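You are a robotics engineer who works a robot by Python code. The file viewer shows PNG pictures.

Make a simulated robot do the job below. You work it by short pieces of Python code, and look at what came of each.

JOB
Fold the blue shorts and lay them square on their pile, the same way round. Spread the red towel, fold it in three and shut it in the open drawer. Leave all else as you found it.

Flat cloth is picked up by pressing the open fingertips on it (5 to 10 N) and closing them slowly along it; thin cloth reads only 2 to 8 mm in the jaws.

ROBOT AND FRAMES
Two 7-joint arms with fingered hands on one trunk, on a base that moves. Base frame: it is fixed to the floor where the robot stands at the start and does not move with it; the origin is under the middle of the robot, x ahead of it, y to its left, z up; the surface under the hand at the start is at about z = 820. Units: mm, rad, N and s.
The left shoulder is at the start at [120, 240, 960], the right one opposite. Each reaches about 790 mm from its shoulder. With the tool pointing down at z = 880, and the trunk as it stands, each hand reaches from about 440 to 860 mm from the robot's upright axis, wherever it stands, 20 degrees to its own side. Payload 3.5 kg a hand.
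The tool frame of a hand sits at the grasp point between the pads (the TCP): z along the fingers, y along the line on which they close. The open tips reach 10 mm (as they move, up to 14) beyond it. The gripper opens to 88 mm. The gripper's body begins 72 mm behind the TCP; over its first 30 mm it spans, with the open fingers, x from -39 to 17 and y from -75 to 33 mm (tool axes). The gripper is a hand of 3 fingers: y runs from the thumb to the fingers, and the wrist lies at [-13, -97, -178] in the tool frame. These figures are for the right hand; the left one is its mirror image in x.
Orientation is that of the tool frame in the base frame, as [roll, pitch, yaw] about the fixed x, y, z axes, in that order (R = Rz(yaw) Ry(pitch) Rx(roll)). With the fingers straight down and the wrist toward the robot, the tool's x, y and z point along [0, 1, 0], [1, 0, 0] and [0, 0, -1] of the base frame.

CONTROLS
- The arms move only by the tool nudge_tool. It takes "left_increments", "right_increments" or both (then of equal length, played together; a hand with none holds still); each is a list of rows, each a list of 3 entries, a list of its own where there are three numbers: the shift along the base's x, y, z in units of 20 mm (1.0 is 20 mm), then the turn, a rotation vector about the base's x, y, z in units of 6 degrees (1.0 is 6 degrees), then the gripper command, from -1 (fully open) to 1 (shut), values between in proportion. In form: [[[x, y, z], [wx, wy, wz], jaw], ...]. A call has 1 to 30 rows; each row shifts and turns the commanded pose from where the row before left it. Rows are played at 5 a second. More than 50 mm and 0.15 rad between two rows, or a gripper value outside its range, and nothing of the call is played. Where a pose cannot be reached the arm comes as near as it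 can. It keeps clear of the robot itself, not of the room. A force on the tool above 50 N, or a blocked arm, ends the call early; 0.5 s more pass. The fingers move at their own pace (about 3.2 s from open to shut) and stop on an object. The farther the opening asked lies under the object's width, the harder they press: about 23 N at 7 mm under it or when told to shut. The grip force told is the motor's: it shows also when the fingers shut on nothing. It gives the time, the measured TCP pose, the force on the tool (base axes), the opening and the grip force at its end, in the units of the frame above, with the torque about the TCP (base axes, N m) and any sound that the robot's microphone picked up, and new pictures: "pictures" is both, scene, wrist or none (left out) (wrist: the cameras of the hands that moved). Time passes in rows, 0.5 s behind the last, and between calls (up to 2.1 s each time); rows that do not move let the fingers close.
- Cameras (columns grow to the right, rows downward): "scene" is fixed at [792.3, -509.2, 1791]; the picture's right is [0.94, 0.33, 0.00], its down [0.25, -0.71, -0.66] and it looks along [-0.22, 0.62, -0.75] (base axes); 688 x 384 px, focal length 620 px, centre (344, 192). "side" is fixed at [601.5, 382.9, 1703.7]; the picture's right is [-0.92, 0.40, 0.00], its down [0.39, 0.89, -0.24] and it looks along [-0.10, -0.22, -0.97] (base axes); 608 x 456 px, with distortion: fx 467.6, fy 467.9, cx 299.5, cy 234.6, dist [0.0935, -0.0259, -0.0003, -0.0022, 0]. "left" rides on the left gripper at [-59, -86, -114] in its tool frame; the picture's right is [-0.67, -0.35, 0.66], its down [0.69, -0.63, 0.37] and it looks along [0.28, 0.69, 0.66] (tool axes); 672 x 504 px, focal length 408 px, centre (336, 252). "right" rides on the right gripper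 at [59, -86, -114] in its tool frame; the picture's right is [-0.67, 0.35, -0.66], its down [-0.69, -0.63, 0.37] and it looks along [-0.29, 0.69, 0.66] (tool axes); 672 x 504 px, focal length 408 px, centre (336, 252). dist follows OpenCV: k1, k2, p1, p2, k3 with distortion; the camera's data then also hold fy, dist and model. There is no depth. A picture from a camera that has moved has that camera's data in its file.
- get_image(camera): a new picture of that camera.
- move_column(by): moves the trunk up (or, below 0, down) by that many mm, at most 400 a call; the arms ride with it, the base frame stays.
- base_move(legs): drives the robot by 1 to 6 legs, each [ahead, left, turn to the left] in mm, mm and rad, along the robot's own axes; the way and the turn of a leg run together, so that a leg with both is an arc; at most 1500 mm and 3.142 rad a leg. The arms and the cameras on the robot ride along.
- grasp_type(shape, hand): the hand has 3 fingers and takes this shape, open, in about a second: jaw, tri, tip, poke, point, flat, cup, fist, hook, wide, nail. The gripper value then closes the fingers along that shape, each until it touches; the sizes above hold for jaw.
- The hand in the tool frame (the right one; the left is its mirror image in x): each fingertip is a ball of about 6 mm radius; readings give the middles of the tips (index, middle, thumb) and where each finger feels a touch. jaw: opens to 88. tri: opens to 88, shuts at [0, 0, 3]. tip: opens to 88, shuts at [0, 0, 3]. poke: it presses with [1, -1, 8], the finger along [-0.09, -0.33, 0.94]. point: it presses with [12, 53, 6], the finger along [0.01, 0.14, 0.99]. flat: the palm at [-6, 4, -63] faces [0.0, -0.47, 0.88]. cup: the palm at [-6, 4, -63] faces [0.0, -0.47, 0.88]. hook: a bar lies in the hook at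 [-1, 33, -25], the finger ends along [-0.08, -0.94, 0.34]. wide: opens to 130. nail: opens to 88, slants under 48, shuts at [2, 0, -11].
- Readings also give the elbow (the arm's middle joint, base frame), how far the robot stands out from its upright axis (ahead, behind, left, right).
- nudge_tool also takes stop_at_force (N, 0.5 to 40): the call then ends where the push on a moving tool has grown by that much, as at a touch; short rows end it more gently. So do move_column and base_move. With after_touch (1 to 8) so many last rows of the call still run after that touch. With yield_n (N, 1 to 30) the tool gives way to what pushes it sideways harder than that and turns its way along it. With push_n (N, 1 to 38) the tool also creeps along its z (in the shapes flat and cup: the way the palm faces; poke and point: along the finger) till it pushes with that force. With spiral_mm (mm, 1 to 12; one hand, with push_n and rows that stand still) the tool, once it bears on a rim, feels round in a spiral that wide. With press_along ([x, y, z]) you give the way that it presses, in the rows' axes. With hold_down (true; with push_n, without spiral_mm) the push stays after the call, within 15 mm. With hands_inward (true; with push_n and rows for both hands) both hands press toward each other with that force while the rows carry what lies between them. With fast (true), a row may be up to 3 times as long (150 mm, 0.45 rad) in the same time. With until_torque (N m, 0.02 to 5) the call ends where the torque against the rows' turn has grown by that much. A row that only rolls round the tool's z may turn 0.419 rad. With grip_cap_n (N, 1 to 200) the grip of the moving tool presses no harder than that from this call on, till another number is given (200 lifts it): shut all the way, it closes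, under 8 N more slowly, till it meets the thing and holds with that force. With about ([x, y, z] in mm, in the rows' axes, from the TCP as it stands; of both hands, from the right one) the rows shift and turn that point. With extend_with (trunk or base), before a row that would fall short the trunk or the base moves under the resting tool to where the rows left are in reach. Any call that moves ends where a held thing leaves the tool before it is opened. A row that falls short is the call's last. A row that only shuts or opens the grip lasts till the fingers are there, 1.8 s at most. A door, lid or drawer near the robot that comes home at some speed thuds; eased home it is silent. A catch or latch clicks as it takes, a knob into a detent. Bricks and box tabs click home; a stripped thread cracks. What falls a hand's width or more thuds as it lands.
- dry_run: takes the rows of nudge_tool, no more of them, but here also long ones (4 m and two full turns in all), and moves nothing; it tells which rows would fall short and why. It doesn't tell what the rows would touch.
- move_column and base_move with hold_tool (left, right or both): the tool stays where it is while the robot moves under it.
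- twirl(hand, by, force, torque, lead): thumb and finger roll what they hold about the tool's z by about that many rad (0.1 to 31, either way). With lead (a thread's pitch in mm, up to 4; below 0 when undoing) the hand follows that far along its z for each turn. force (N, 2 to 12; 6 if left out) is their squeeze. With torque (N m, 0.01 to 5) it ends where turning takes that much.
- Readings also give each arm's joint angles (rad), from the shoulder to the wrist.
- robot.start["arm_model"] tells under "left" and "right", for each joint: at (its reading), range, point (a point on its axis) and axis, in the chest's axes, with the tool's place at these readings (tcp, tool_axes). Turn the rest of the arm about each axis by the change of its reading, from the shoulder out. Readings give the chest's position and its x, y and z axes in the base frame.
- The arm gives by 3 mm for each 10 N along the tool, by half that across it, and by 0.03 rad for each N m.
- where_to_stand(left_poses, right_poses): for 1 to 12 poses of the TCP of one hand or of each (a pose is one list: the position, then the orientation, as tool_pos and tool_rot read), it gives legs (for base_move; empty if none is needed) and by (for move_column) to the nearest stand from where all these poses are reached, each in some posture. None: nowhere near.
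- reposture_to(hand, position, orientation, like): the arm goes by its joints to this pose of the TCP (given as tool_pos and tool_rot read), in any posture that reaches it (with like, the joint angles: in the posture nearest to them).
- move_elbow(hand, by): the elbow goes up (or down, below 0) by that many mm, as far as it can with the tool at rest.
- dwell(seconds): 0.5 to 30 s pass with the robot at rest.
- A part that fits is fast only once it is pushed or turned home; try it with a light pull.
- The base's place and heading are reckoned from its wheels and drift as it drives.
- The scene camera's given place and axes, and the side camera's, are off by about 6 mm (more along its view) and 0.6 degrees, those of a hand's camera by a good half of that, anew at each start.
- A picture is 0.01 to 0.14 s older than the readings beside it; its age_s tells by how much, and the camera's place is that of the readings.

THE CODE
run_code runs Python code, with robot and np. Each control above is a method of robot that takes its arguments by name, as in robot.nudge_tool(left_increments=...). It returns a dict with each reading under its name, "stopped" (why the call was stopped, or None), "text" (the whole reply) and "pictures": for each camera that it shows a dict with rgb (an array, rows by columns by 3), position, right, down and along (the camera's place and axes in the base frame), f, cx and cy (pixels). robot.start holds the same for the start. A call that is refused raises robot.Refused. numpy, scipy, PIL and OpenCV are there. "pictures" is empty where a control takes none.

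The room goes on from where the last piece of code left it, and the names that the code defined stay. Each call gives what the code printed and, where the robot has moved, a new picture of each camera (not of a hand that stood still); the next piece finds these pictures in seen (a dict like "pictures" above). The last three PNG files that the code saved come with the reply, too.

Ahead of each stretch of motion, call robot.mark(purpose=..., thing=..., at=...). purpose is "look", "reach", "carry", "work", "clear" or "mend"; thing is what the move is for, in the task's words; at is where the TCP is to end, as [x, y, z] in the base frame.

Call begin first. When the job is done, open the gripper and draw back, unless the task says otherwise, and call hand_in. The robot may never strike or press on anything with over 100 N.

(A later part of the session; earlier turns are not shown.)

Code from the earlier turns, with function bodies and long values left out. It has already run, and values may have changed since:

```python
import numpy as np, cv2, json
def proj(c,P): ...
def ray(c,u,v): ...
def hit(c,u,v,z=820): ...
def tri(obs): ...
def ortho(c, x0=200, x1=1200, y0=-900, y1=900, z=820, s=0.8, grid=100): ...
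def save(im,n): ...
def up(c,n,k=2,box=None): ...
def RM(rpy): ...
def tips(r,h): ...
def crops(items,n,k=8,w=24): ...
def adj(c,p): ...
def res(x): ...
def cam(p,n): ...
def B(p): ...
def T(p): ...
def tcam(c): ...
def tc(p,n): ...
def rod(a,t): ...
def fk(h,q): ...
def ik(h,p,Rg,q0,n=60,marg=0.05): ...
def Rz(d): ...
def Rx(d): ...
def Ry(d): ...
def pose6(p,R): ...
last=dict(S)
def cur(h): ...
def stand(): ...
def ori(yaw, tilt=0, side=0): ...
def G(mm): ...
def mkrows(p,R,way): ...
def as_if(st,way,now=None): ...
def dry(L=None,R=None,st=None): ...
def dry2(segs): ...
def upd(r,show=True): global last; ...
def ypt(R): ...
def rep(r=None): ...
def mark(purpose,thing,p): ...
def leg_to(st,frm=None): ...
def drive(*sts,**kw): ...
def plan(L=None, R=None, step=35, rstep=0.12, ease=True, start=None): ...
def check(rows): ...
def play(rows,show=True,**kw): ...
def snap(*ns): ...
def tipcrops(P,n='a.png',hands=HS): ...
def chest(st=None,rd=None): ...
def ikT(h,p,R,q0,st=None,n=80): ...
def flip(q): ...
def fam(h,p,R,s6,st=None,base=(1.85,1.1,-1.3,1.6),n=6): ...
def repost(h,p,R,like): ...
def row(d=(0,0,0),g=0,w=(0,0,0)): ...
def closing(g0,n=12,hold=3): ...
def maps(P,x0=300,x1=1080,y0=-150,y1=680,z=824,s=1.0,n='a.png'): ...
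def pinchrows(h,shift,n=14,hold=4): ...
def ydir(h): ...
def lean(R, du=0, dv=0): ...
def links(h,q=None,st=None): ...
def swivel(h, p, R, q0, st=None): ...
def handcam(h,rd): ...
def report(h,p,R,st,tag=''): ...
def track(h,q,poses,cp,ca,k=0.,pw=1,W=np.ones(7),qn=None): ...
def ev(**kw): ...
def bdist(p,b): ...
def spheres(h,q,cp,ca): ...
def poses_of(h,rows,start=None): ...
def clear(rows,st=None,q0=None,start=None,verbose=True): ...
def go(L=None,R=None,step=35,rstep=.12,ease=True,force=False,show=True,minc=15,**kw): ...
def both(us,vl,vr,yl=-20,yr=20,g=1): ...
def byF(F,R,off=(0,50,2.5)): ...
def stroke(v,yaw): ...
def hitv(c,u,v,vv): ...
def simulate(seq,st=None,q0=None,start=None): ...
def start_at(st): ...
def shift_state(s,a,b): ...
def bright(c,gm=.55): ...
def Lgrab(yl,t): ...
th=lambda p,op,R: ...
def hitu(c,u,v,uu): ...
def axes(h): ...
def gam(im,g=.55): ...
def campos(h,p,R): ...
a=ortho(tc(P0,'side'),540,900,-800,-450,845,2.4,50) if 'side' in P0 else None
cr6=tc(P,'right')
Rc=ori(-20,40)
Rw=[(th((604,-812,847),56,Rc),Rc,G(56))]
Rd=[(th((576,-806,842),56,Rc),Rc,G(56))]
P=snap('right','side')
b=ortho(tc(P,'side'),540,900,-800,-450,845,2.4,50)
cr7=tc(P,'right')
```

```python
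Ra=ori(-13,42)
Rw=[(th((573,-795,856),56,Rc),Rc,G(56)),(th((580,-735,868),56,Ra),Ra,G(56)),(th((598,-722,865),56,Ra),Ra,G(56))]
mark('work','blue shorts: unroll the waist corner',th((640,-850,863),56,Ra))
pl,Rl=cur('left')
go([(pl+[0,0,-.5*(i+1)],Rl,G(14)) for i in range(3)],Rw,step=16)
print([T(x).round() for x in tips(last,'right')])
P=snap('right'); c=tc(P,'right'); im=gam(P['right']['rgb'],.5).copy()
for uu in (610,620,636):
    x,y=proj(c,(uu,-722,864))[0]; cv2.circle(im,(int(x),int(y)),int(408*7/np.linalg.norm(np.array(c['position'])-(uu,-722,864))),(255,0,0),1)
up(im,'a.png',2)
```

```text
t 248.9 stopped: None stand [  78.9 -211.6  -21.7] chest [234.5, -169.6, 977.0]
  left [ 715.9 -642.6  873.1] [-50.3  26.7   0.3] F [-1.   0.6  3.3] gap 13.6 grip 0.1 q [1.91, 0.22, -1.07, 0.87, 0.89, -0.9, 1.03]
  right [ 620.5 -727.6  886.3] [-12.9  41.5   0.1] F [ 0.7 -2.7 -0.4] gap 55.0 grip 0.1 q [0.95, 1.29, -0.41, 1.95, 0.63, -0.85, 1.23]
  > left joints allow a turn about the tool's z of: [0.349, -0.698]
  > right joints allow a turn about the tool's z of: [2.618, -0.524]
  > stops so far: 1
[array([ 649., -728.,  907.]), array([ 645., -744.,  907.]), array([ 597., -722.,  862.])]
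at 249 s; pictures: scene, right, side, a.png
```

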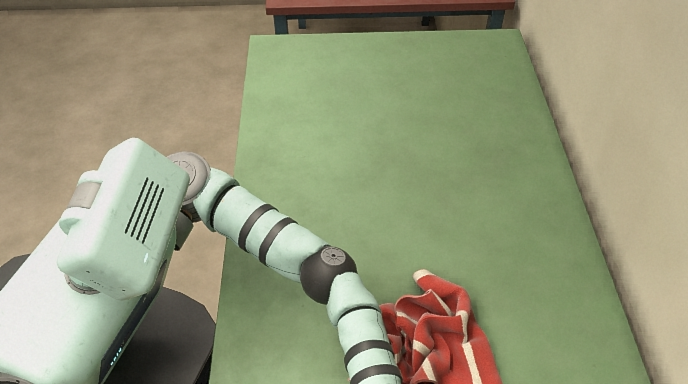

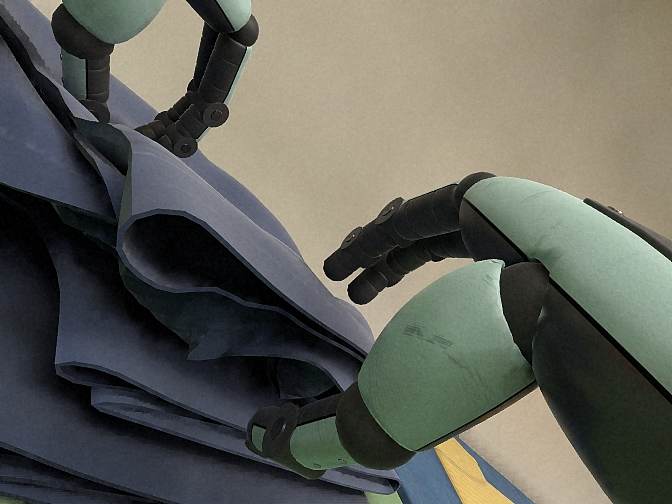

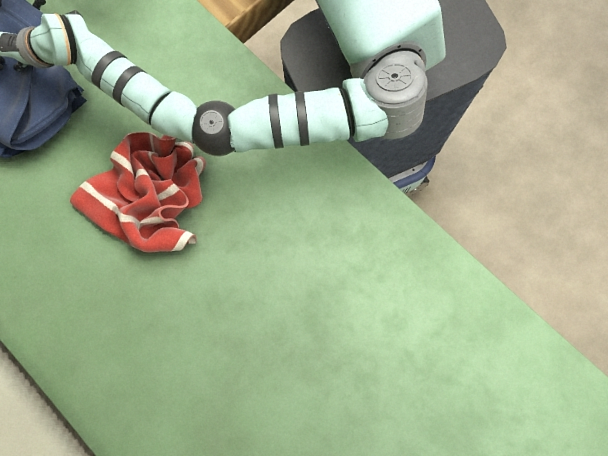

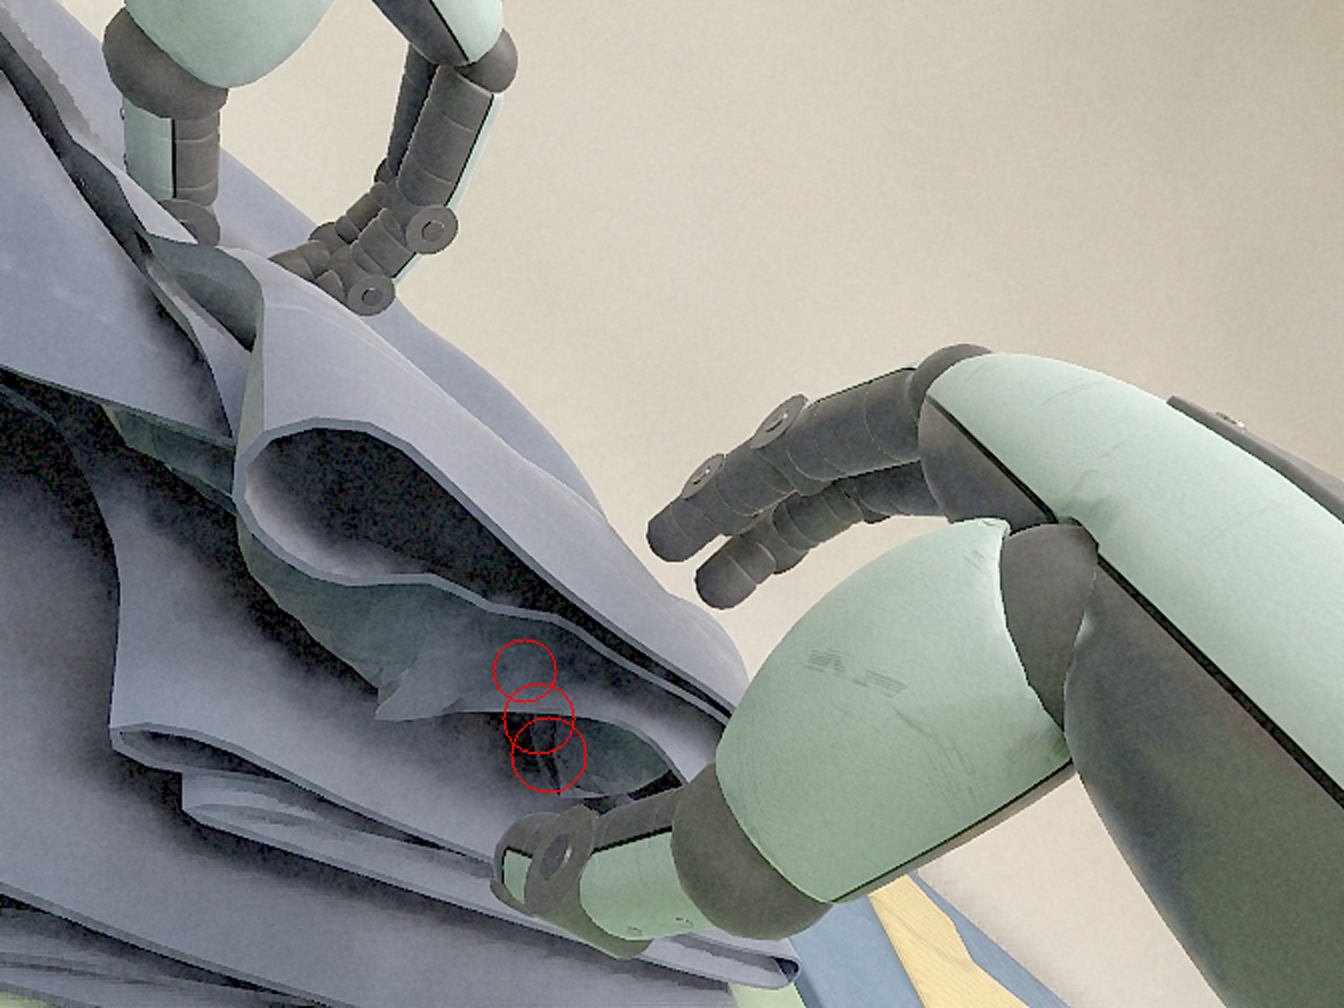

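```python
cr8=tc(P,'right')
def curve_tri(c1,pts1,c2,poly2,rng=(60,400)):
    poly=np.array(poly2,float); out=[]
    dense=np.vstack([np.linspace(poly[i],poly[i+1],40) for i in range(len(poly)-1)])
    for x,y in pts1:
        o,d=ray(c1,x,y); d=d/np.linalg.norm(d); ts=np.arange(*rng,.5); Q=o+ts[:,None]*d
        uv,_=proj(c2,Q); D=np.linalg.norm(uv[:,None]-dense[None],axis=2).min(1); i=D.argmin(); out.append((Q[i].round(),round(D[i],1)))
    return out
print(curve_tri(cr7,np.array([(30,93),(110,110),(220,106),(280,117),(330,136),(380,165),(430,212),(490,300)])/2,cr8,np.array([(376,719),(420,716),(460,712),(560,715),(620,728),(660,752),(682,780)])/2))
print('top pair edge',curve_tri(cr7,np.array([(0,188),(200,340),(420,500)])/2,cr8,np.array([(150,724),(230,745),(400,820),(490,855),(700,925)])/2))
print('corner',tri([(cr7,668/2,645/2),(cr8,800/2,968/2)]))
```

```text
[(array([ 608., -693.,  855.]), np.float64(0.3)), (array([ 608., -699.,  859.]), np.float64(0.3)), (array([ 603., -706.,  869.]), np.float64(0.6)), (array([ 603., -711.,  873.]), np.float64(0.2)), (array([ 602., -716.,  876.]), np.float64(0.4)), (array([ 603., -723.,  878.]), np.float64(0.3)), (array([ 604., -731.,  878.]), np.float64(0.2)), (array([ 609., -747.,  875.]), np.float64(1.5))]
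top pair edge [(array([ 601., -698.,  846.]), np.float64(0.6)), (array([ 609., -723.,  843.]), np.float64(0.4)), (array([ 625., -770.,  838.]), np.float64(0.5))]
corner (array([ 630.8421109 , -846.03705048,  844.78185986]), [np.float64(0.20180260035778813), np.float64(0.20180260035762593)])
at 249 s; pictures: none, as the robot has not moved
```

```python
Rw=[(th((626,-724,864),56,Ra),Ra,G(56)),(th((632,-745,863),56,ori(-15,42)),ori(-15,42),G(56)),(th((636,-795,863),56,ori(-18,42)),ori(-18,42),G(56))]
go(R=Rw,step=8)
print([T(x).round() for x in tips(last,'right')])
P=snap('right','side'); up(gam(P['right']['rgb'],.5),'a.png',2)
b=ortho(tc(P,'side'),540,900,-800,-450,845,2.4,50)
save(gam(np.hstack([a,b]),.6),'c.png')
```

```text
t 252.4 stopped: None stand [  78.9 -211.6  -21.7] chest [234.6, -169.7, 977.0]
  left [ 716.  -642.7  872.9] [-50.3  26.7   0.3] F [-0.9 -0.3  2.7] gap 15.7 grip 0.1 q [1.91, 0.22, -1.07, 0.87, 0.89, -0.9, 1.03]
  right [ 658.  -801.8  887.6] [-18.2  42.    0.2] F [ 1.9 -1.5 -0.6] gap 55.0 grip 0.1 q [1.09, 1.25, -0.49, 1.65, 0.64, -0.71, 1.09]
  > right joints allow a turn about the tool's z of: [2.618, -0.349]
  > stops so far: 1
[array([ 686., -805.,  908.]), array([ 681., -820.,  908.]), array([ 635., -794.,  863.])]
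at 252 s; pictures: scene, right, side, a.png, c.png
```

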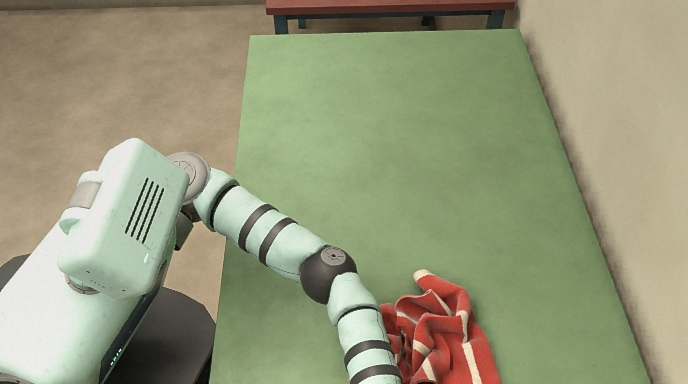

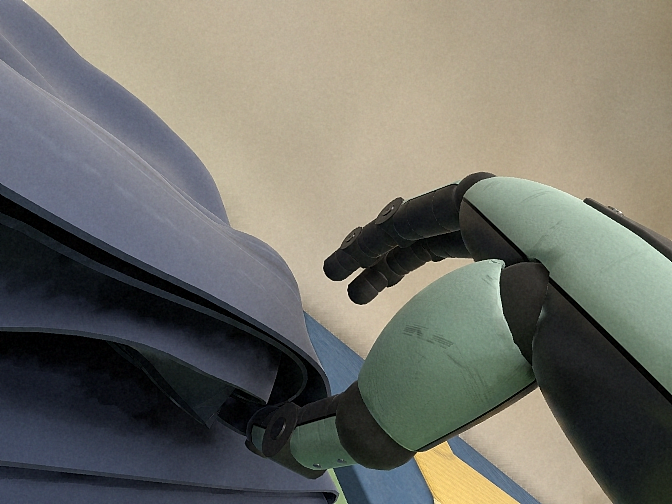

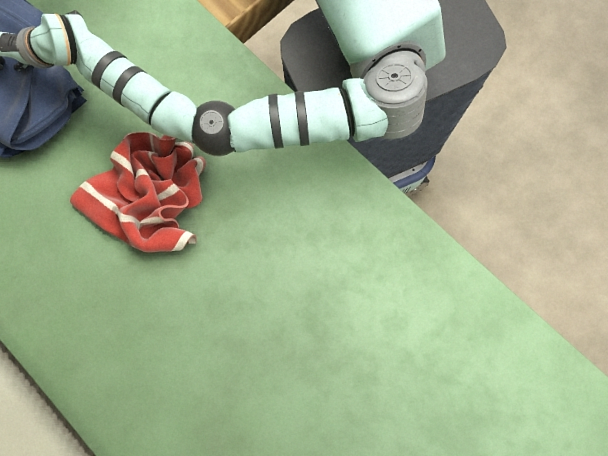

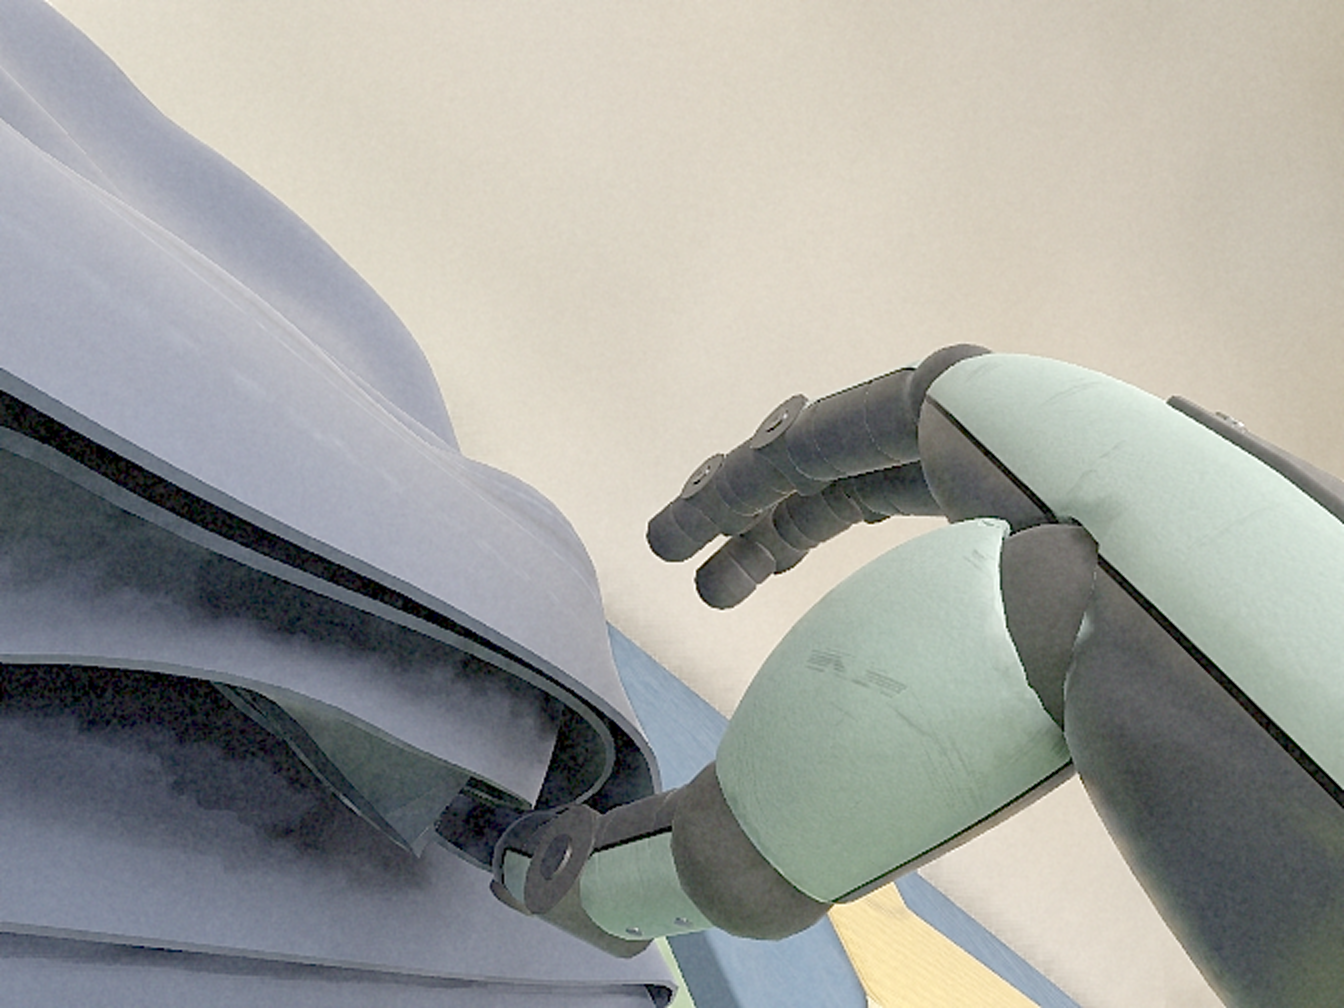

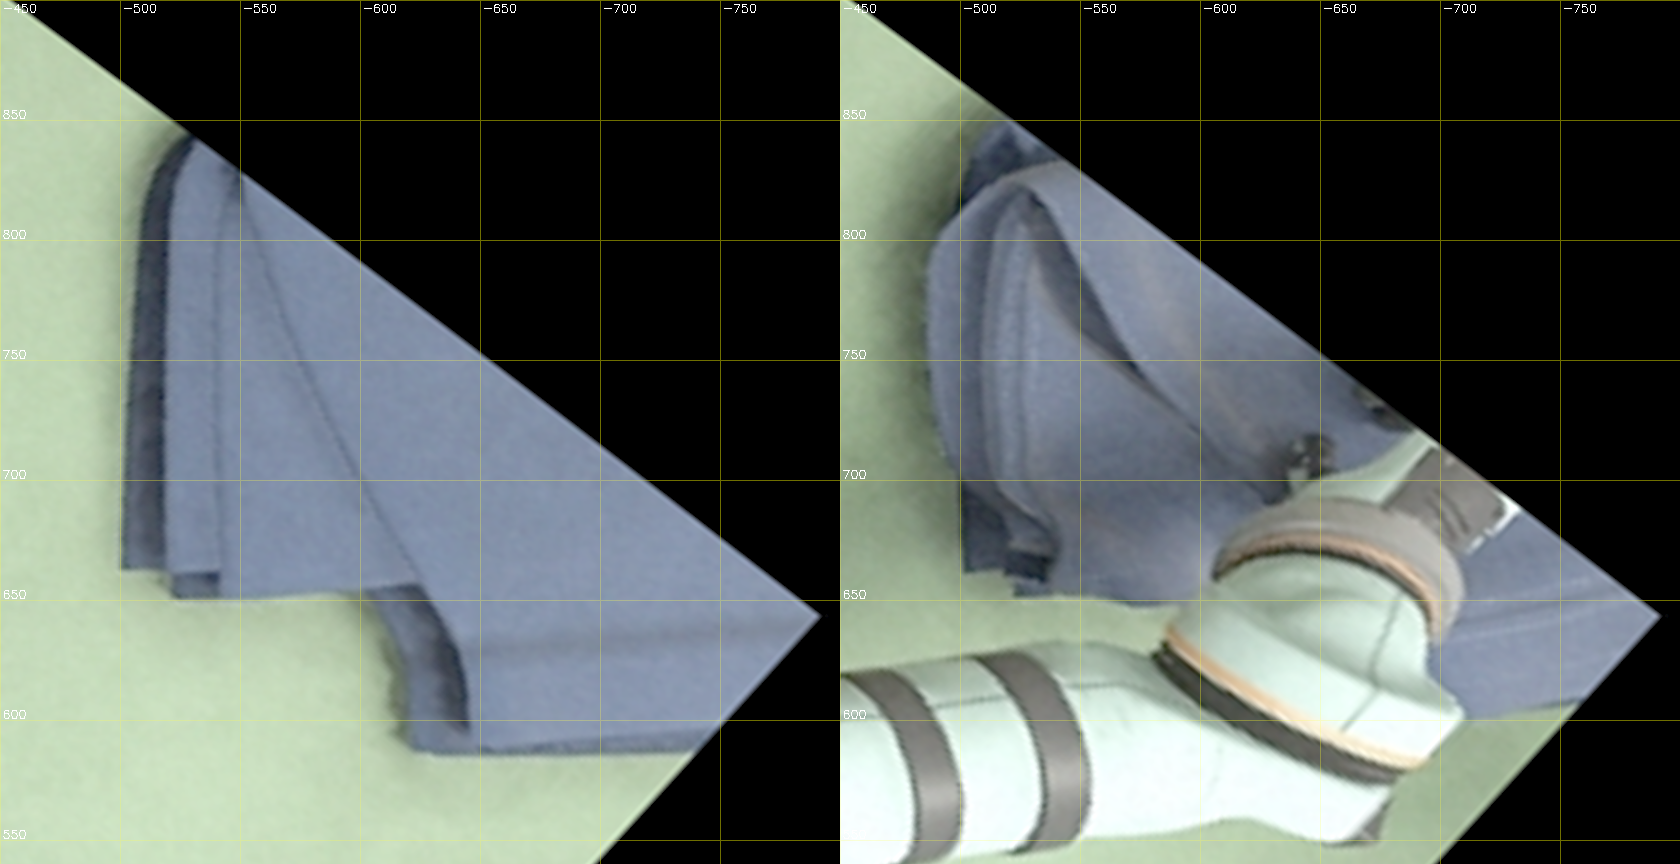

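```python
Rw=[(th((648,-803,863),56,ori(-19,42)),ori(-19,42),G(56)),(th((652,-830,862),56,ori(-20,42)),ori(-20,42),G(56))]
go(R=Rw,step=7)
print([T(x).round() for x in tips(last,'right')])
cr9=tc(P,'right')
P=snap('right','side'); up(gam(P['right']['rgb'],.5),'a.png',2)
```

```text
t 254.6 stopped: None stand [  78.9 -211.6  -21.7] chest [234.3, -169.6, 977.0]
  left [ 715.6 -642.7  873.3] [-50.3  26.7   0.3] F [-1.   0.2  3.5] gap 12.3 grip 0.0 q [1.91, 0.22, -1.07, 0.88, 0.89, -0.9, 1.03]
  right [ 673.5 -838.   887.2] [-20.   42.4  -0.1] F [0.7 0.2 0.4] gap 59.5 grip 0.0 q [1.15, 1.22, -0.53, 1.48, 0.66, -0.63, 1.0]
  > right_touch: [-, -, [3.2, -38.6, 10.6]]
  > right joints allow a turn about the tool's z of: [2.443, -0.349]
  > stops so far: 1
[array([ 701., -842.,  908.]), array([ 695., -857.,  908.]), array([ 652., -831.,  862.])]
at 255 s; pictures: scene, right, left, side, a.png
```

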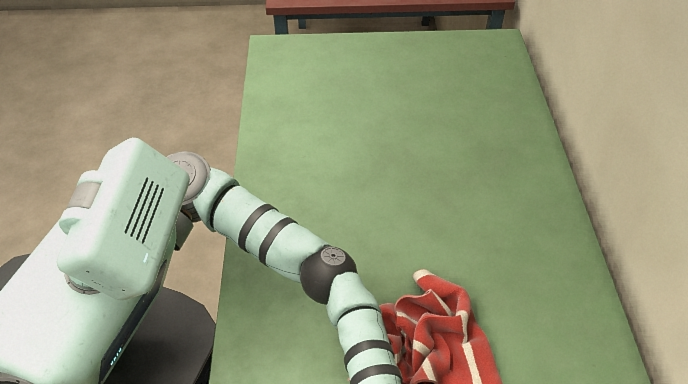

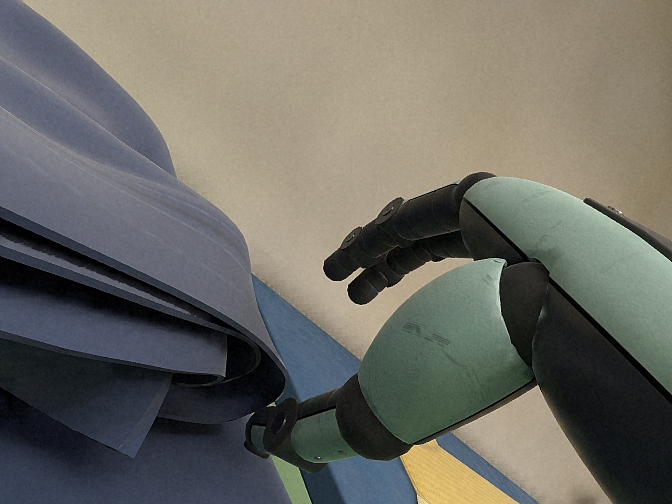

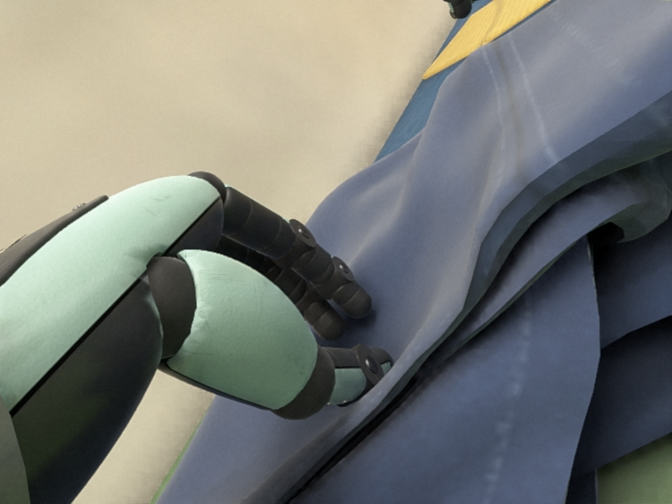

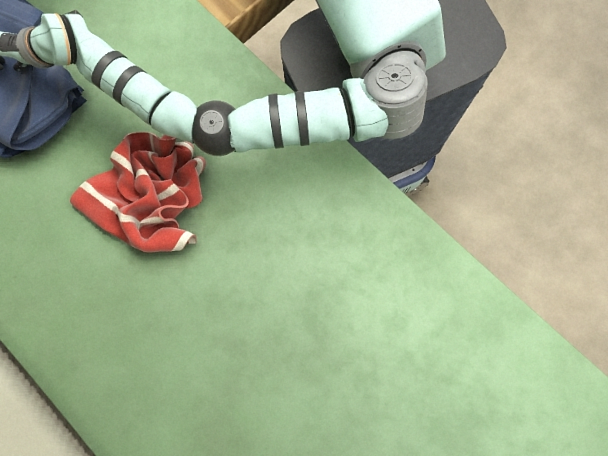

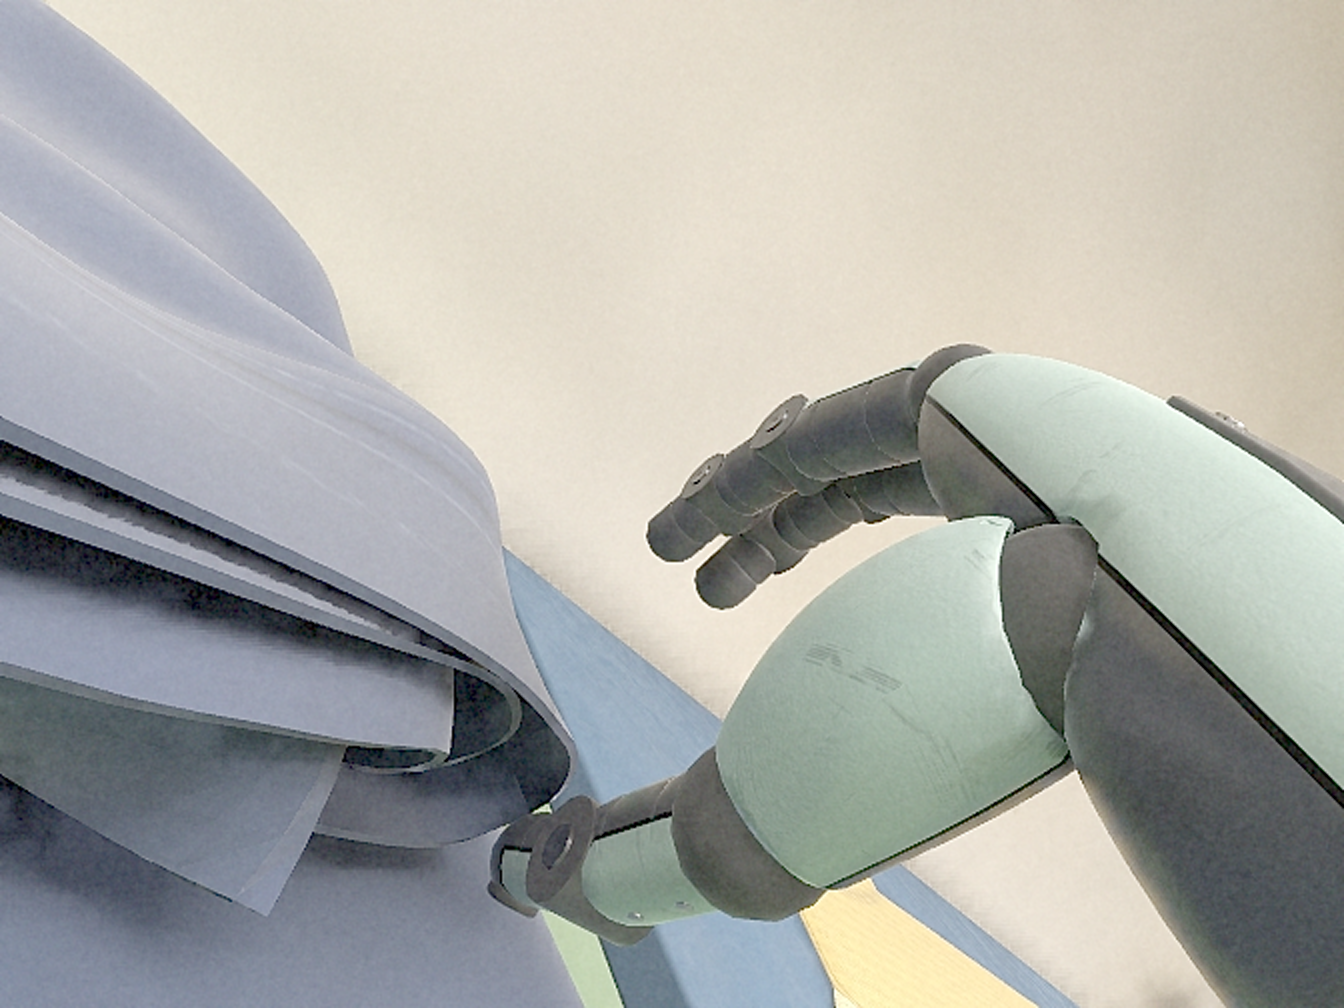

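```python
Rf=ori(-15,12)
byf=lambda F,op,R: np.array(F,float)-R@np.array([-2,op/2+6,3.])
Rw=[((660,-834,902),ori(-19,33),G(58)),(byf((688,-797,912),60,Rf),Rf,G(60))]
simulate([('a',None,Rw),('b',None,[(byf((688,-797,870),60,Rf),Rf,G(60)),(byf((630,-803,866),60,Rf),Rf,G(60))])])
mark('work','blue shorts: stroke the waistband flat',byf((630,-803,866),60,Rf))
go(R=Rw,step=18)
P=snap('right'); up(gam(P['right']['rgb'],.6),'a.png',2)
cr10=tc(P,'right');print(np.round(cr10['position']))
save(gam(ortho(cr10,540,920,-920,-560,868,2.6,20),.6),'c.png')
print([T(x).round() for x in tips(last,'right')])
```

```text
a
  clr right (45, 'cam', 'pile', 0) elbow end [ 247. -761.  983.] q [1.58, 1.24, -0.81, 1.36, 1.55, -1.24, 0.74] margin 1.03 err 0
b
  clr right (76, 'cuff', 'pile', 2) elbow end [ 181. -781.  978.] q [1.36, 1.44, -0.78, 1.62, 1.51, -1.08, 0.8] margin 0.89 err 0
t 256.8 stopped: None stand [  78.9 -211.6  -21.7] chest [234.6, -169.6, 977.0]
  left [ 716.  -642.6  873.1] [-50.3  26.7   0.3] F [-0.9  0.2  3.5] gap 14.3 grip 0.1 q [1.91, 0.22, -1.07, 0.88, 0.89, -0.9, 1.03]
  right [ 653.8 -785.7  907.3] [-14.9  11.9  -0.3] F [ 1.9 -1.3 -1.3] gap 58.9 grip 0.1 q [1.57, 1.24, -0.78, 1.37, 1.54, -1.26, 0.75]
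  > right joints allow a turn about the tool's z of: [1.92, -1.047]
  > stops so far: 1
[ 565. -701. 1000.]
[array([ 689., -790.,  912.]), array([ 686., -804.,  912.]), array([ 619., -777.,  897.])]
at 257 s; pictures: scene, right, side, a.png, c.png
```

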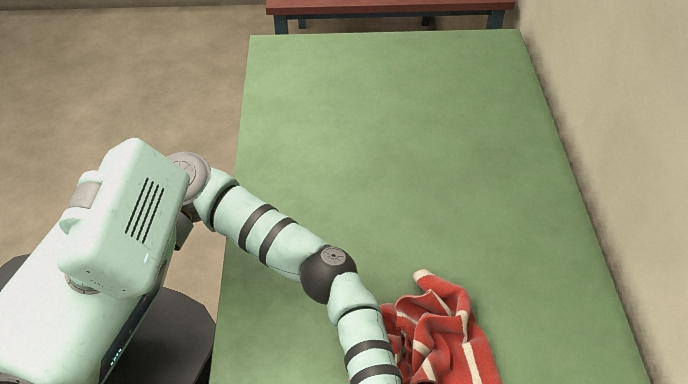

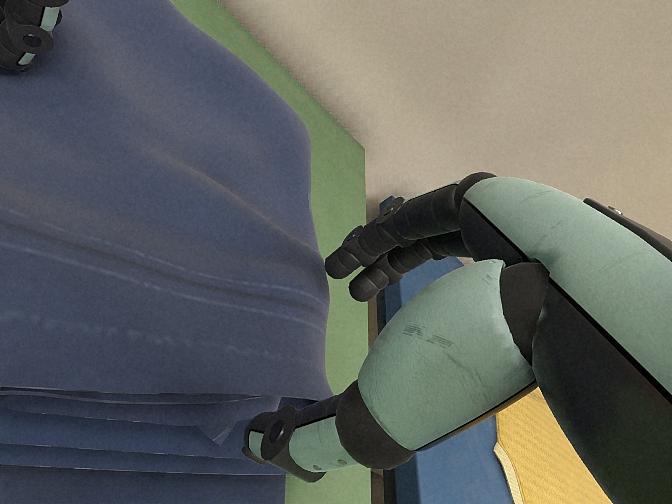

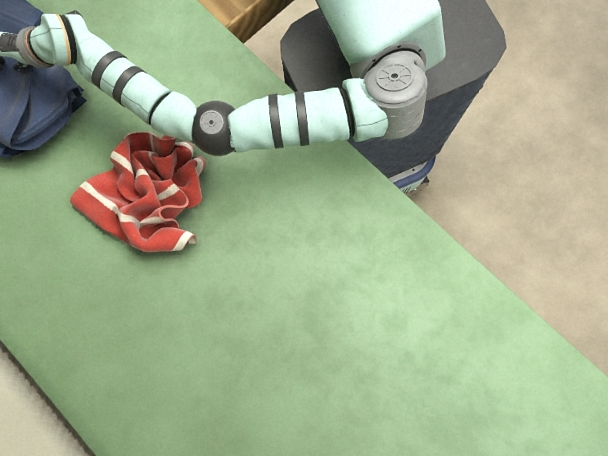

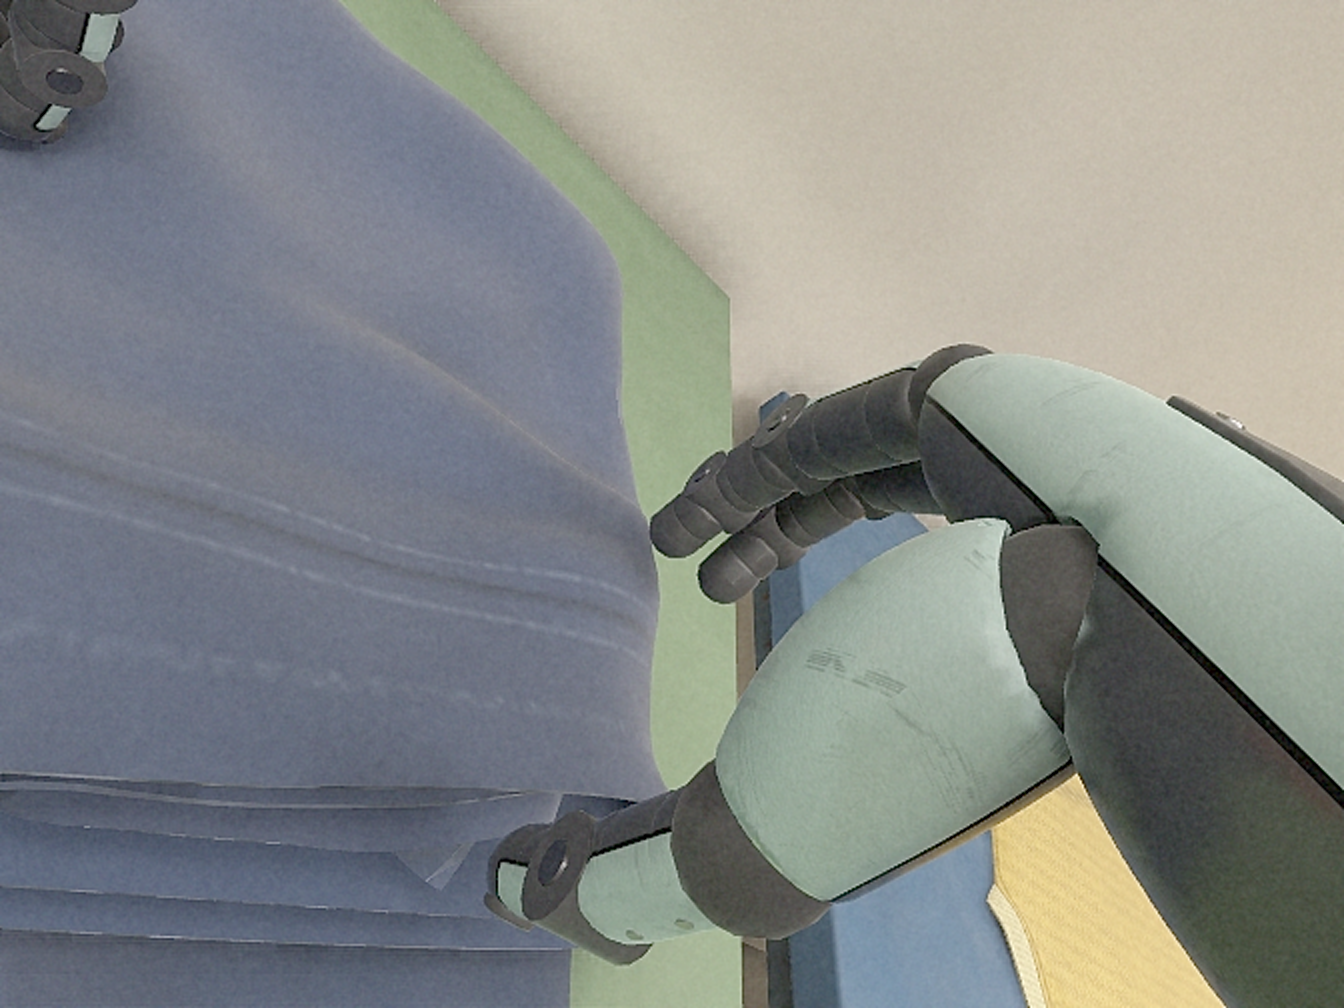

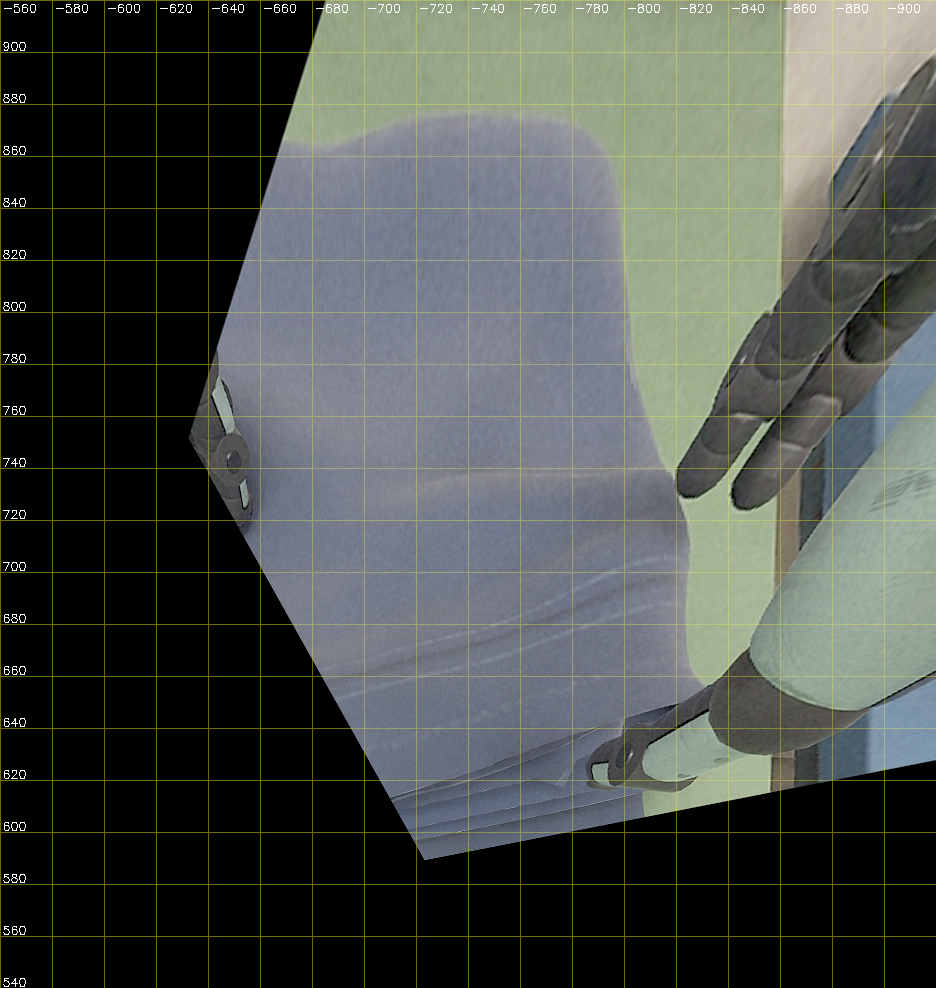

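```python
go(R=[(byf((678,-795,878),60,Rf),Rf,G(60))],step=12,show=False)
r=play({'right':[row(g=G(60))]*6},push_n=7,press_along=[0,0,-1])
print([T(x).round() for x in tips(last,'right')])
r=play({'right':[row((-4,-.2,0),G(60))]*11+[row(g=G(60))]},push_n=7,press_along=[0,0,-1])
print([T(x).round() for x in tips(last,'right')])
P=snap('right','side'); up(gam(P['right']['rgb'],.6),'a.png',2)
b=ortho(tc(P,'side'),540,900,-800,-450,845,2.4,50)
save(gam(np.hstack([a,b]),.6),'b.png')
save(gam(ortho(tc(P,'right'),540,920,-920,-560,865,2.6,20),.6),'c.png')
```

```text
t 259.9 stopped: None stand [  78.9 -211.6  -21.7] chest [234.0, -169.4, 977.0]
  left [ 715.7 -642.5  873.1] [-50.3  26.8   0.3] F [-0.7 -0.4  2.7] gap 14.4 grip 0.0 q [1.91, 0.22, -1.07, 0.87, 0.89, -0.9, 1.03]
  right [ 643.9 -783.5  862.9] [-15.   12.1   0.2] F [1.2 0.7 3.3] gap 61.2 grip 0.1 q [1.46, 1.28, -0.81, 1.46, 1.47, -1.13, 0.78]
  > left_mean force: [-1.02, -0.28, 3.31]
  > right_mean force: [1.13, 0.61, 1.36]
  > right joints allow a turn about the tool's z of: [1.745, -1.222]
  > stops so far: 1
[array([ 680., -788.,  867.]), array([ 676., -802.,  868.]), array([ 609., -774.,  853.])]
t 262.8 stopped: None stand [  78.9 -211.6  -21.7] chest [234.1, -169.1, 976.9]
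  left [ 715.5 -642.5  873.2] [-50.3  26.8   0.2] F [-1.6 -0.9  3. ] gap 13.4 grip 0.0 q [1.91, 0.22, -1.07, 0.87, 0.89, -0.9, 1.04]
  right [ 601.5 -784.5  860.9] [-14.9  12.7   0.2] F [6.7 1.2 6.6] gap 58.7 grip 0.0 q [1.36, 1.43, -0.78, 1.64, 1.48, -1.07, 0.83]
  > right joints allow a turn about the tool's z of: [1.571, -1.745]
  > stops so far: 1
[array([ 637., -788.,  866.]), array([ 633., -802.,  866.]), array([ 567., -775.,  850.])]
at 263 s; pictures: scene, right, side, a.png, b.png, c.png
```

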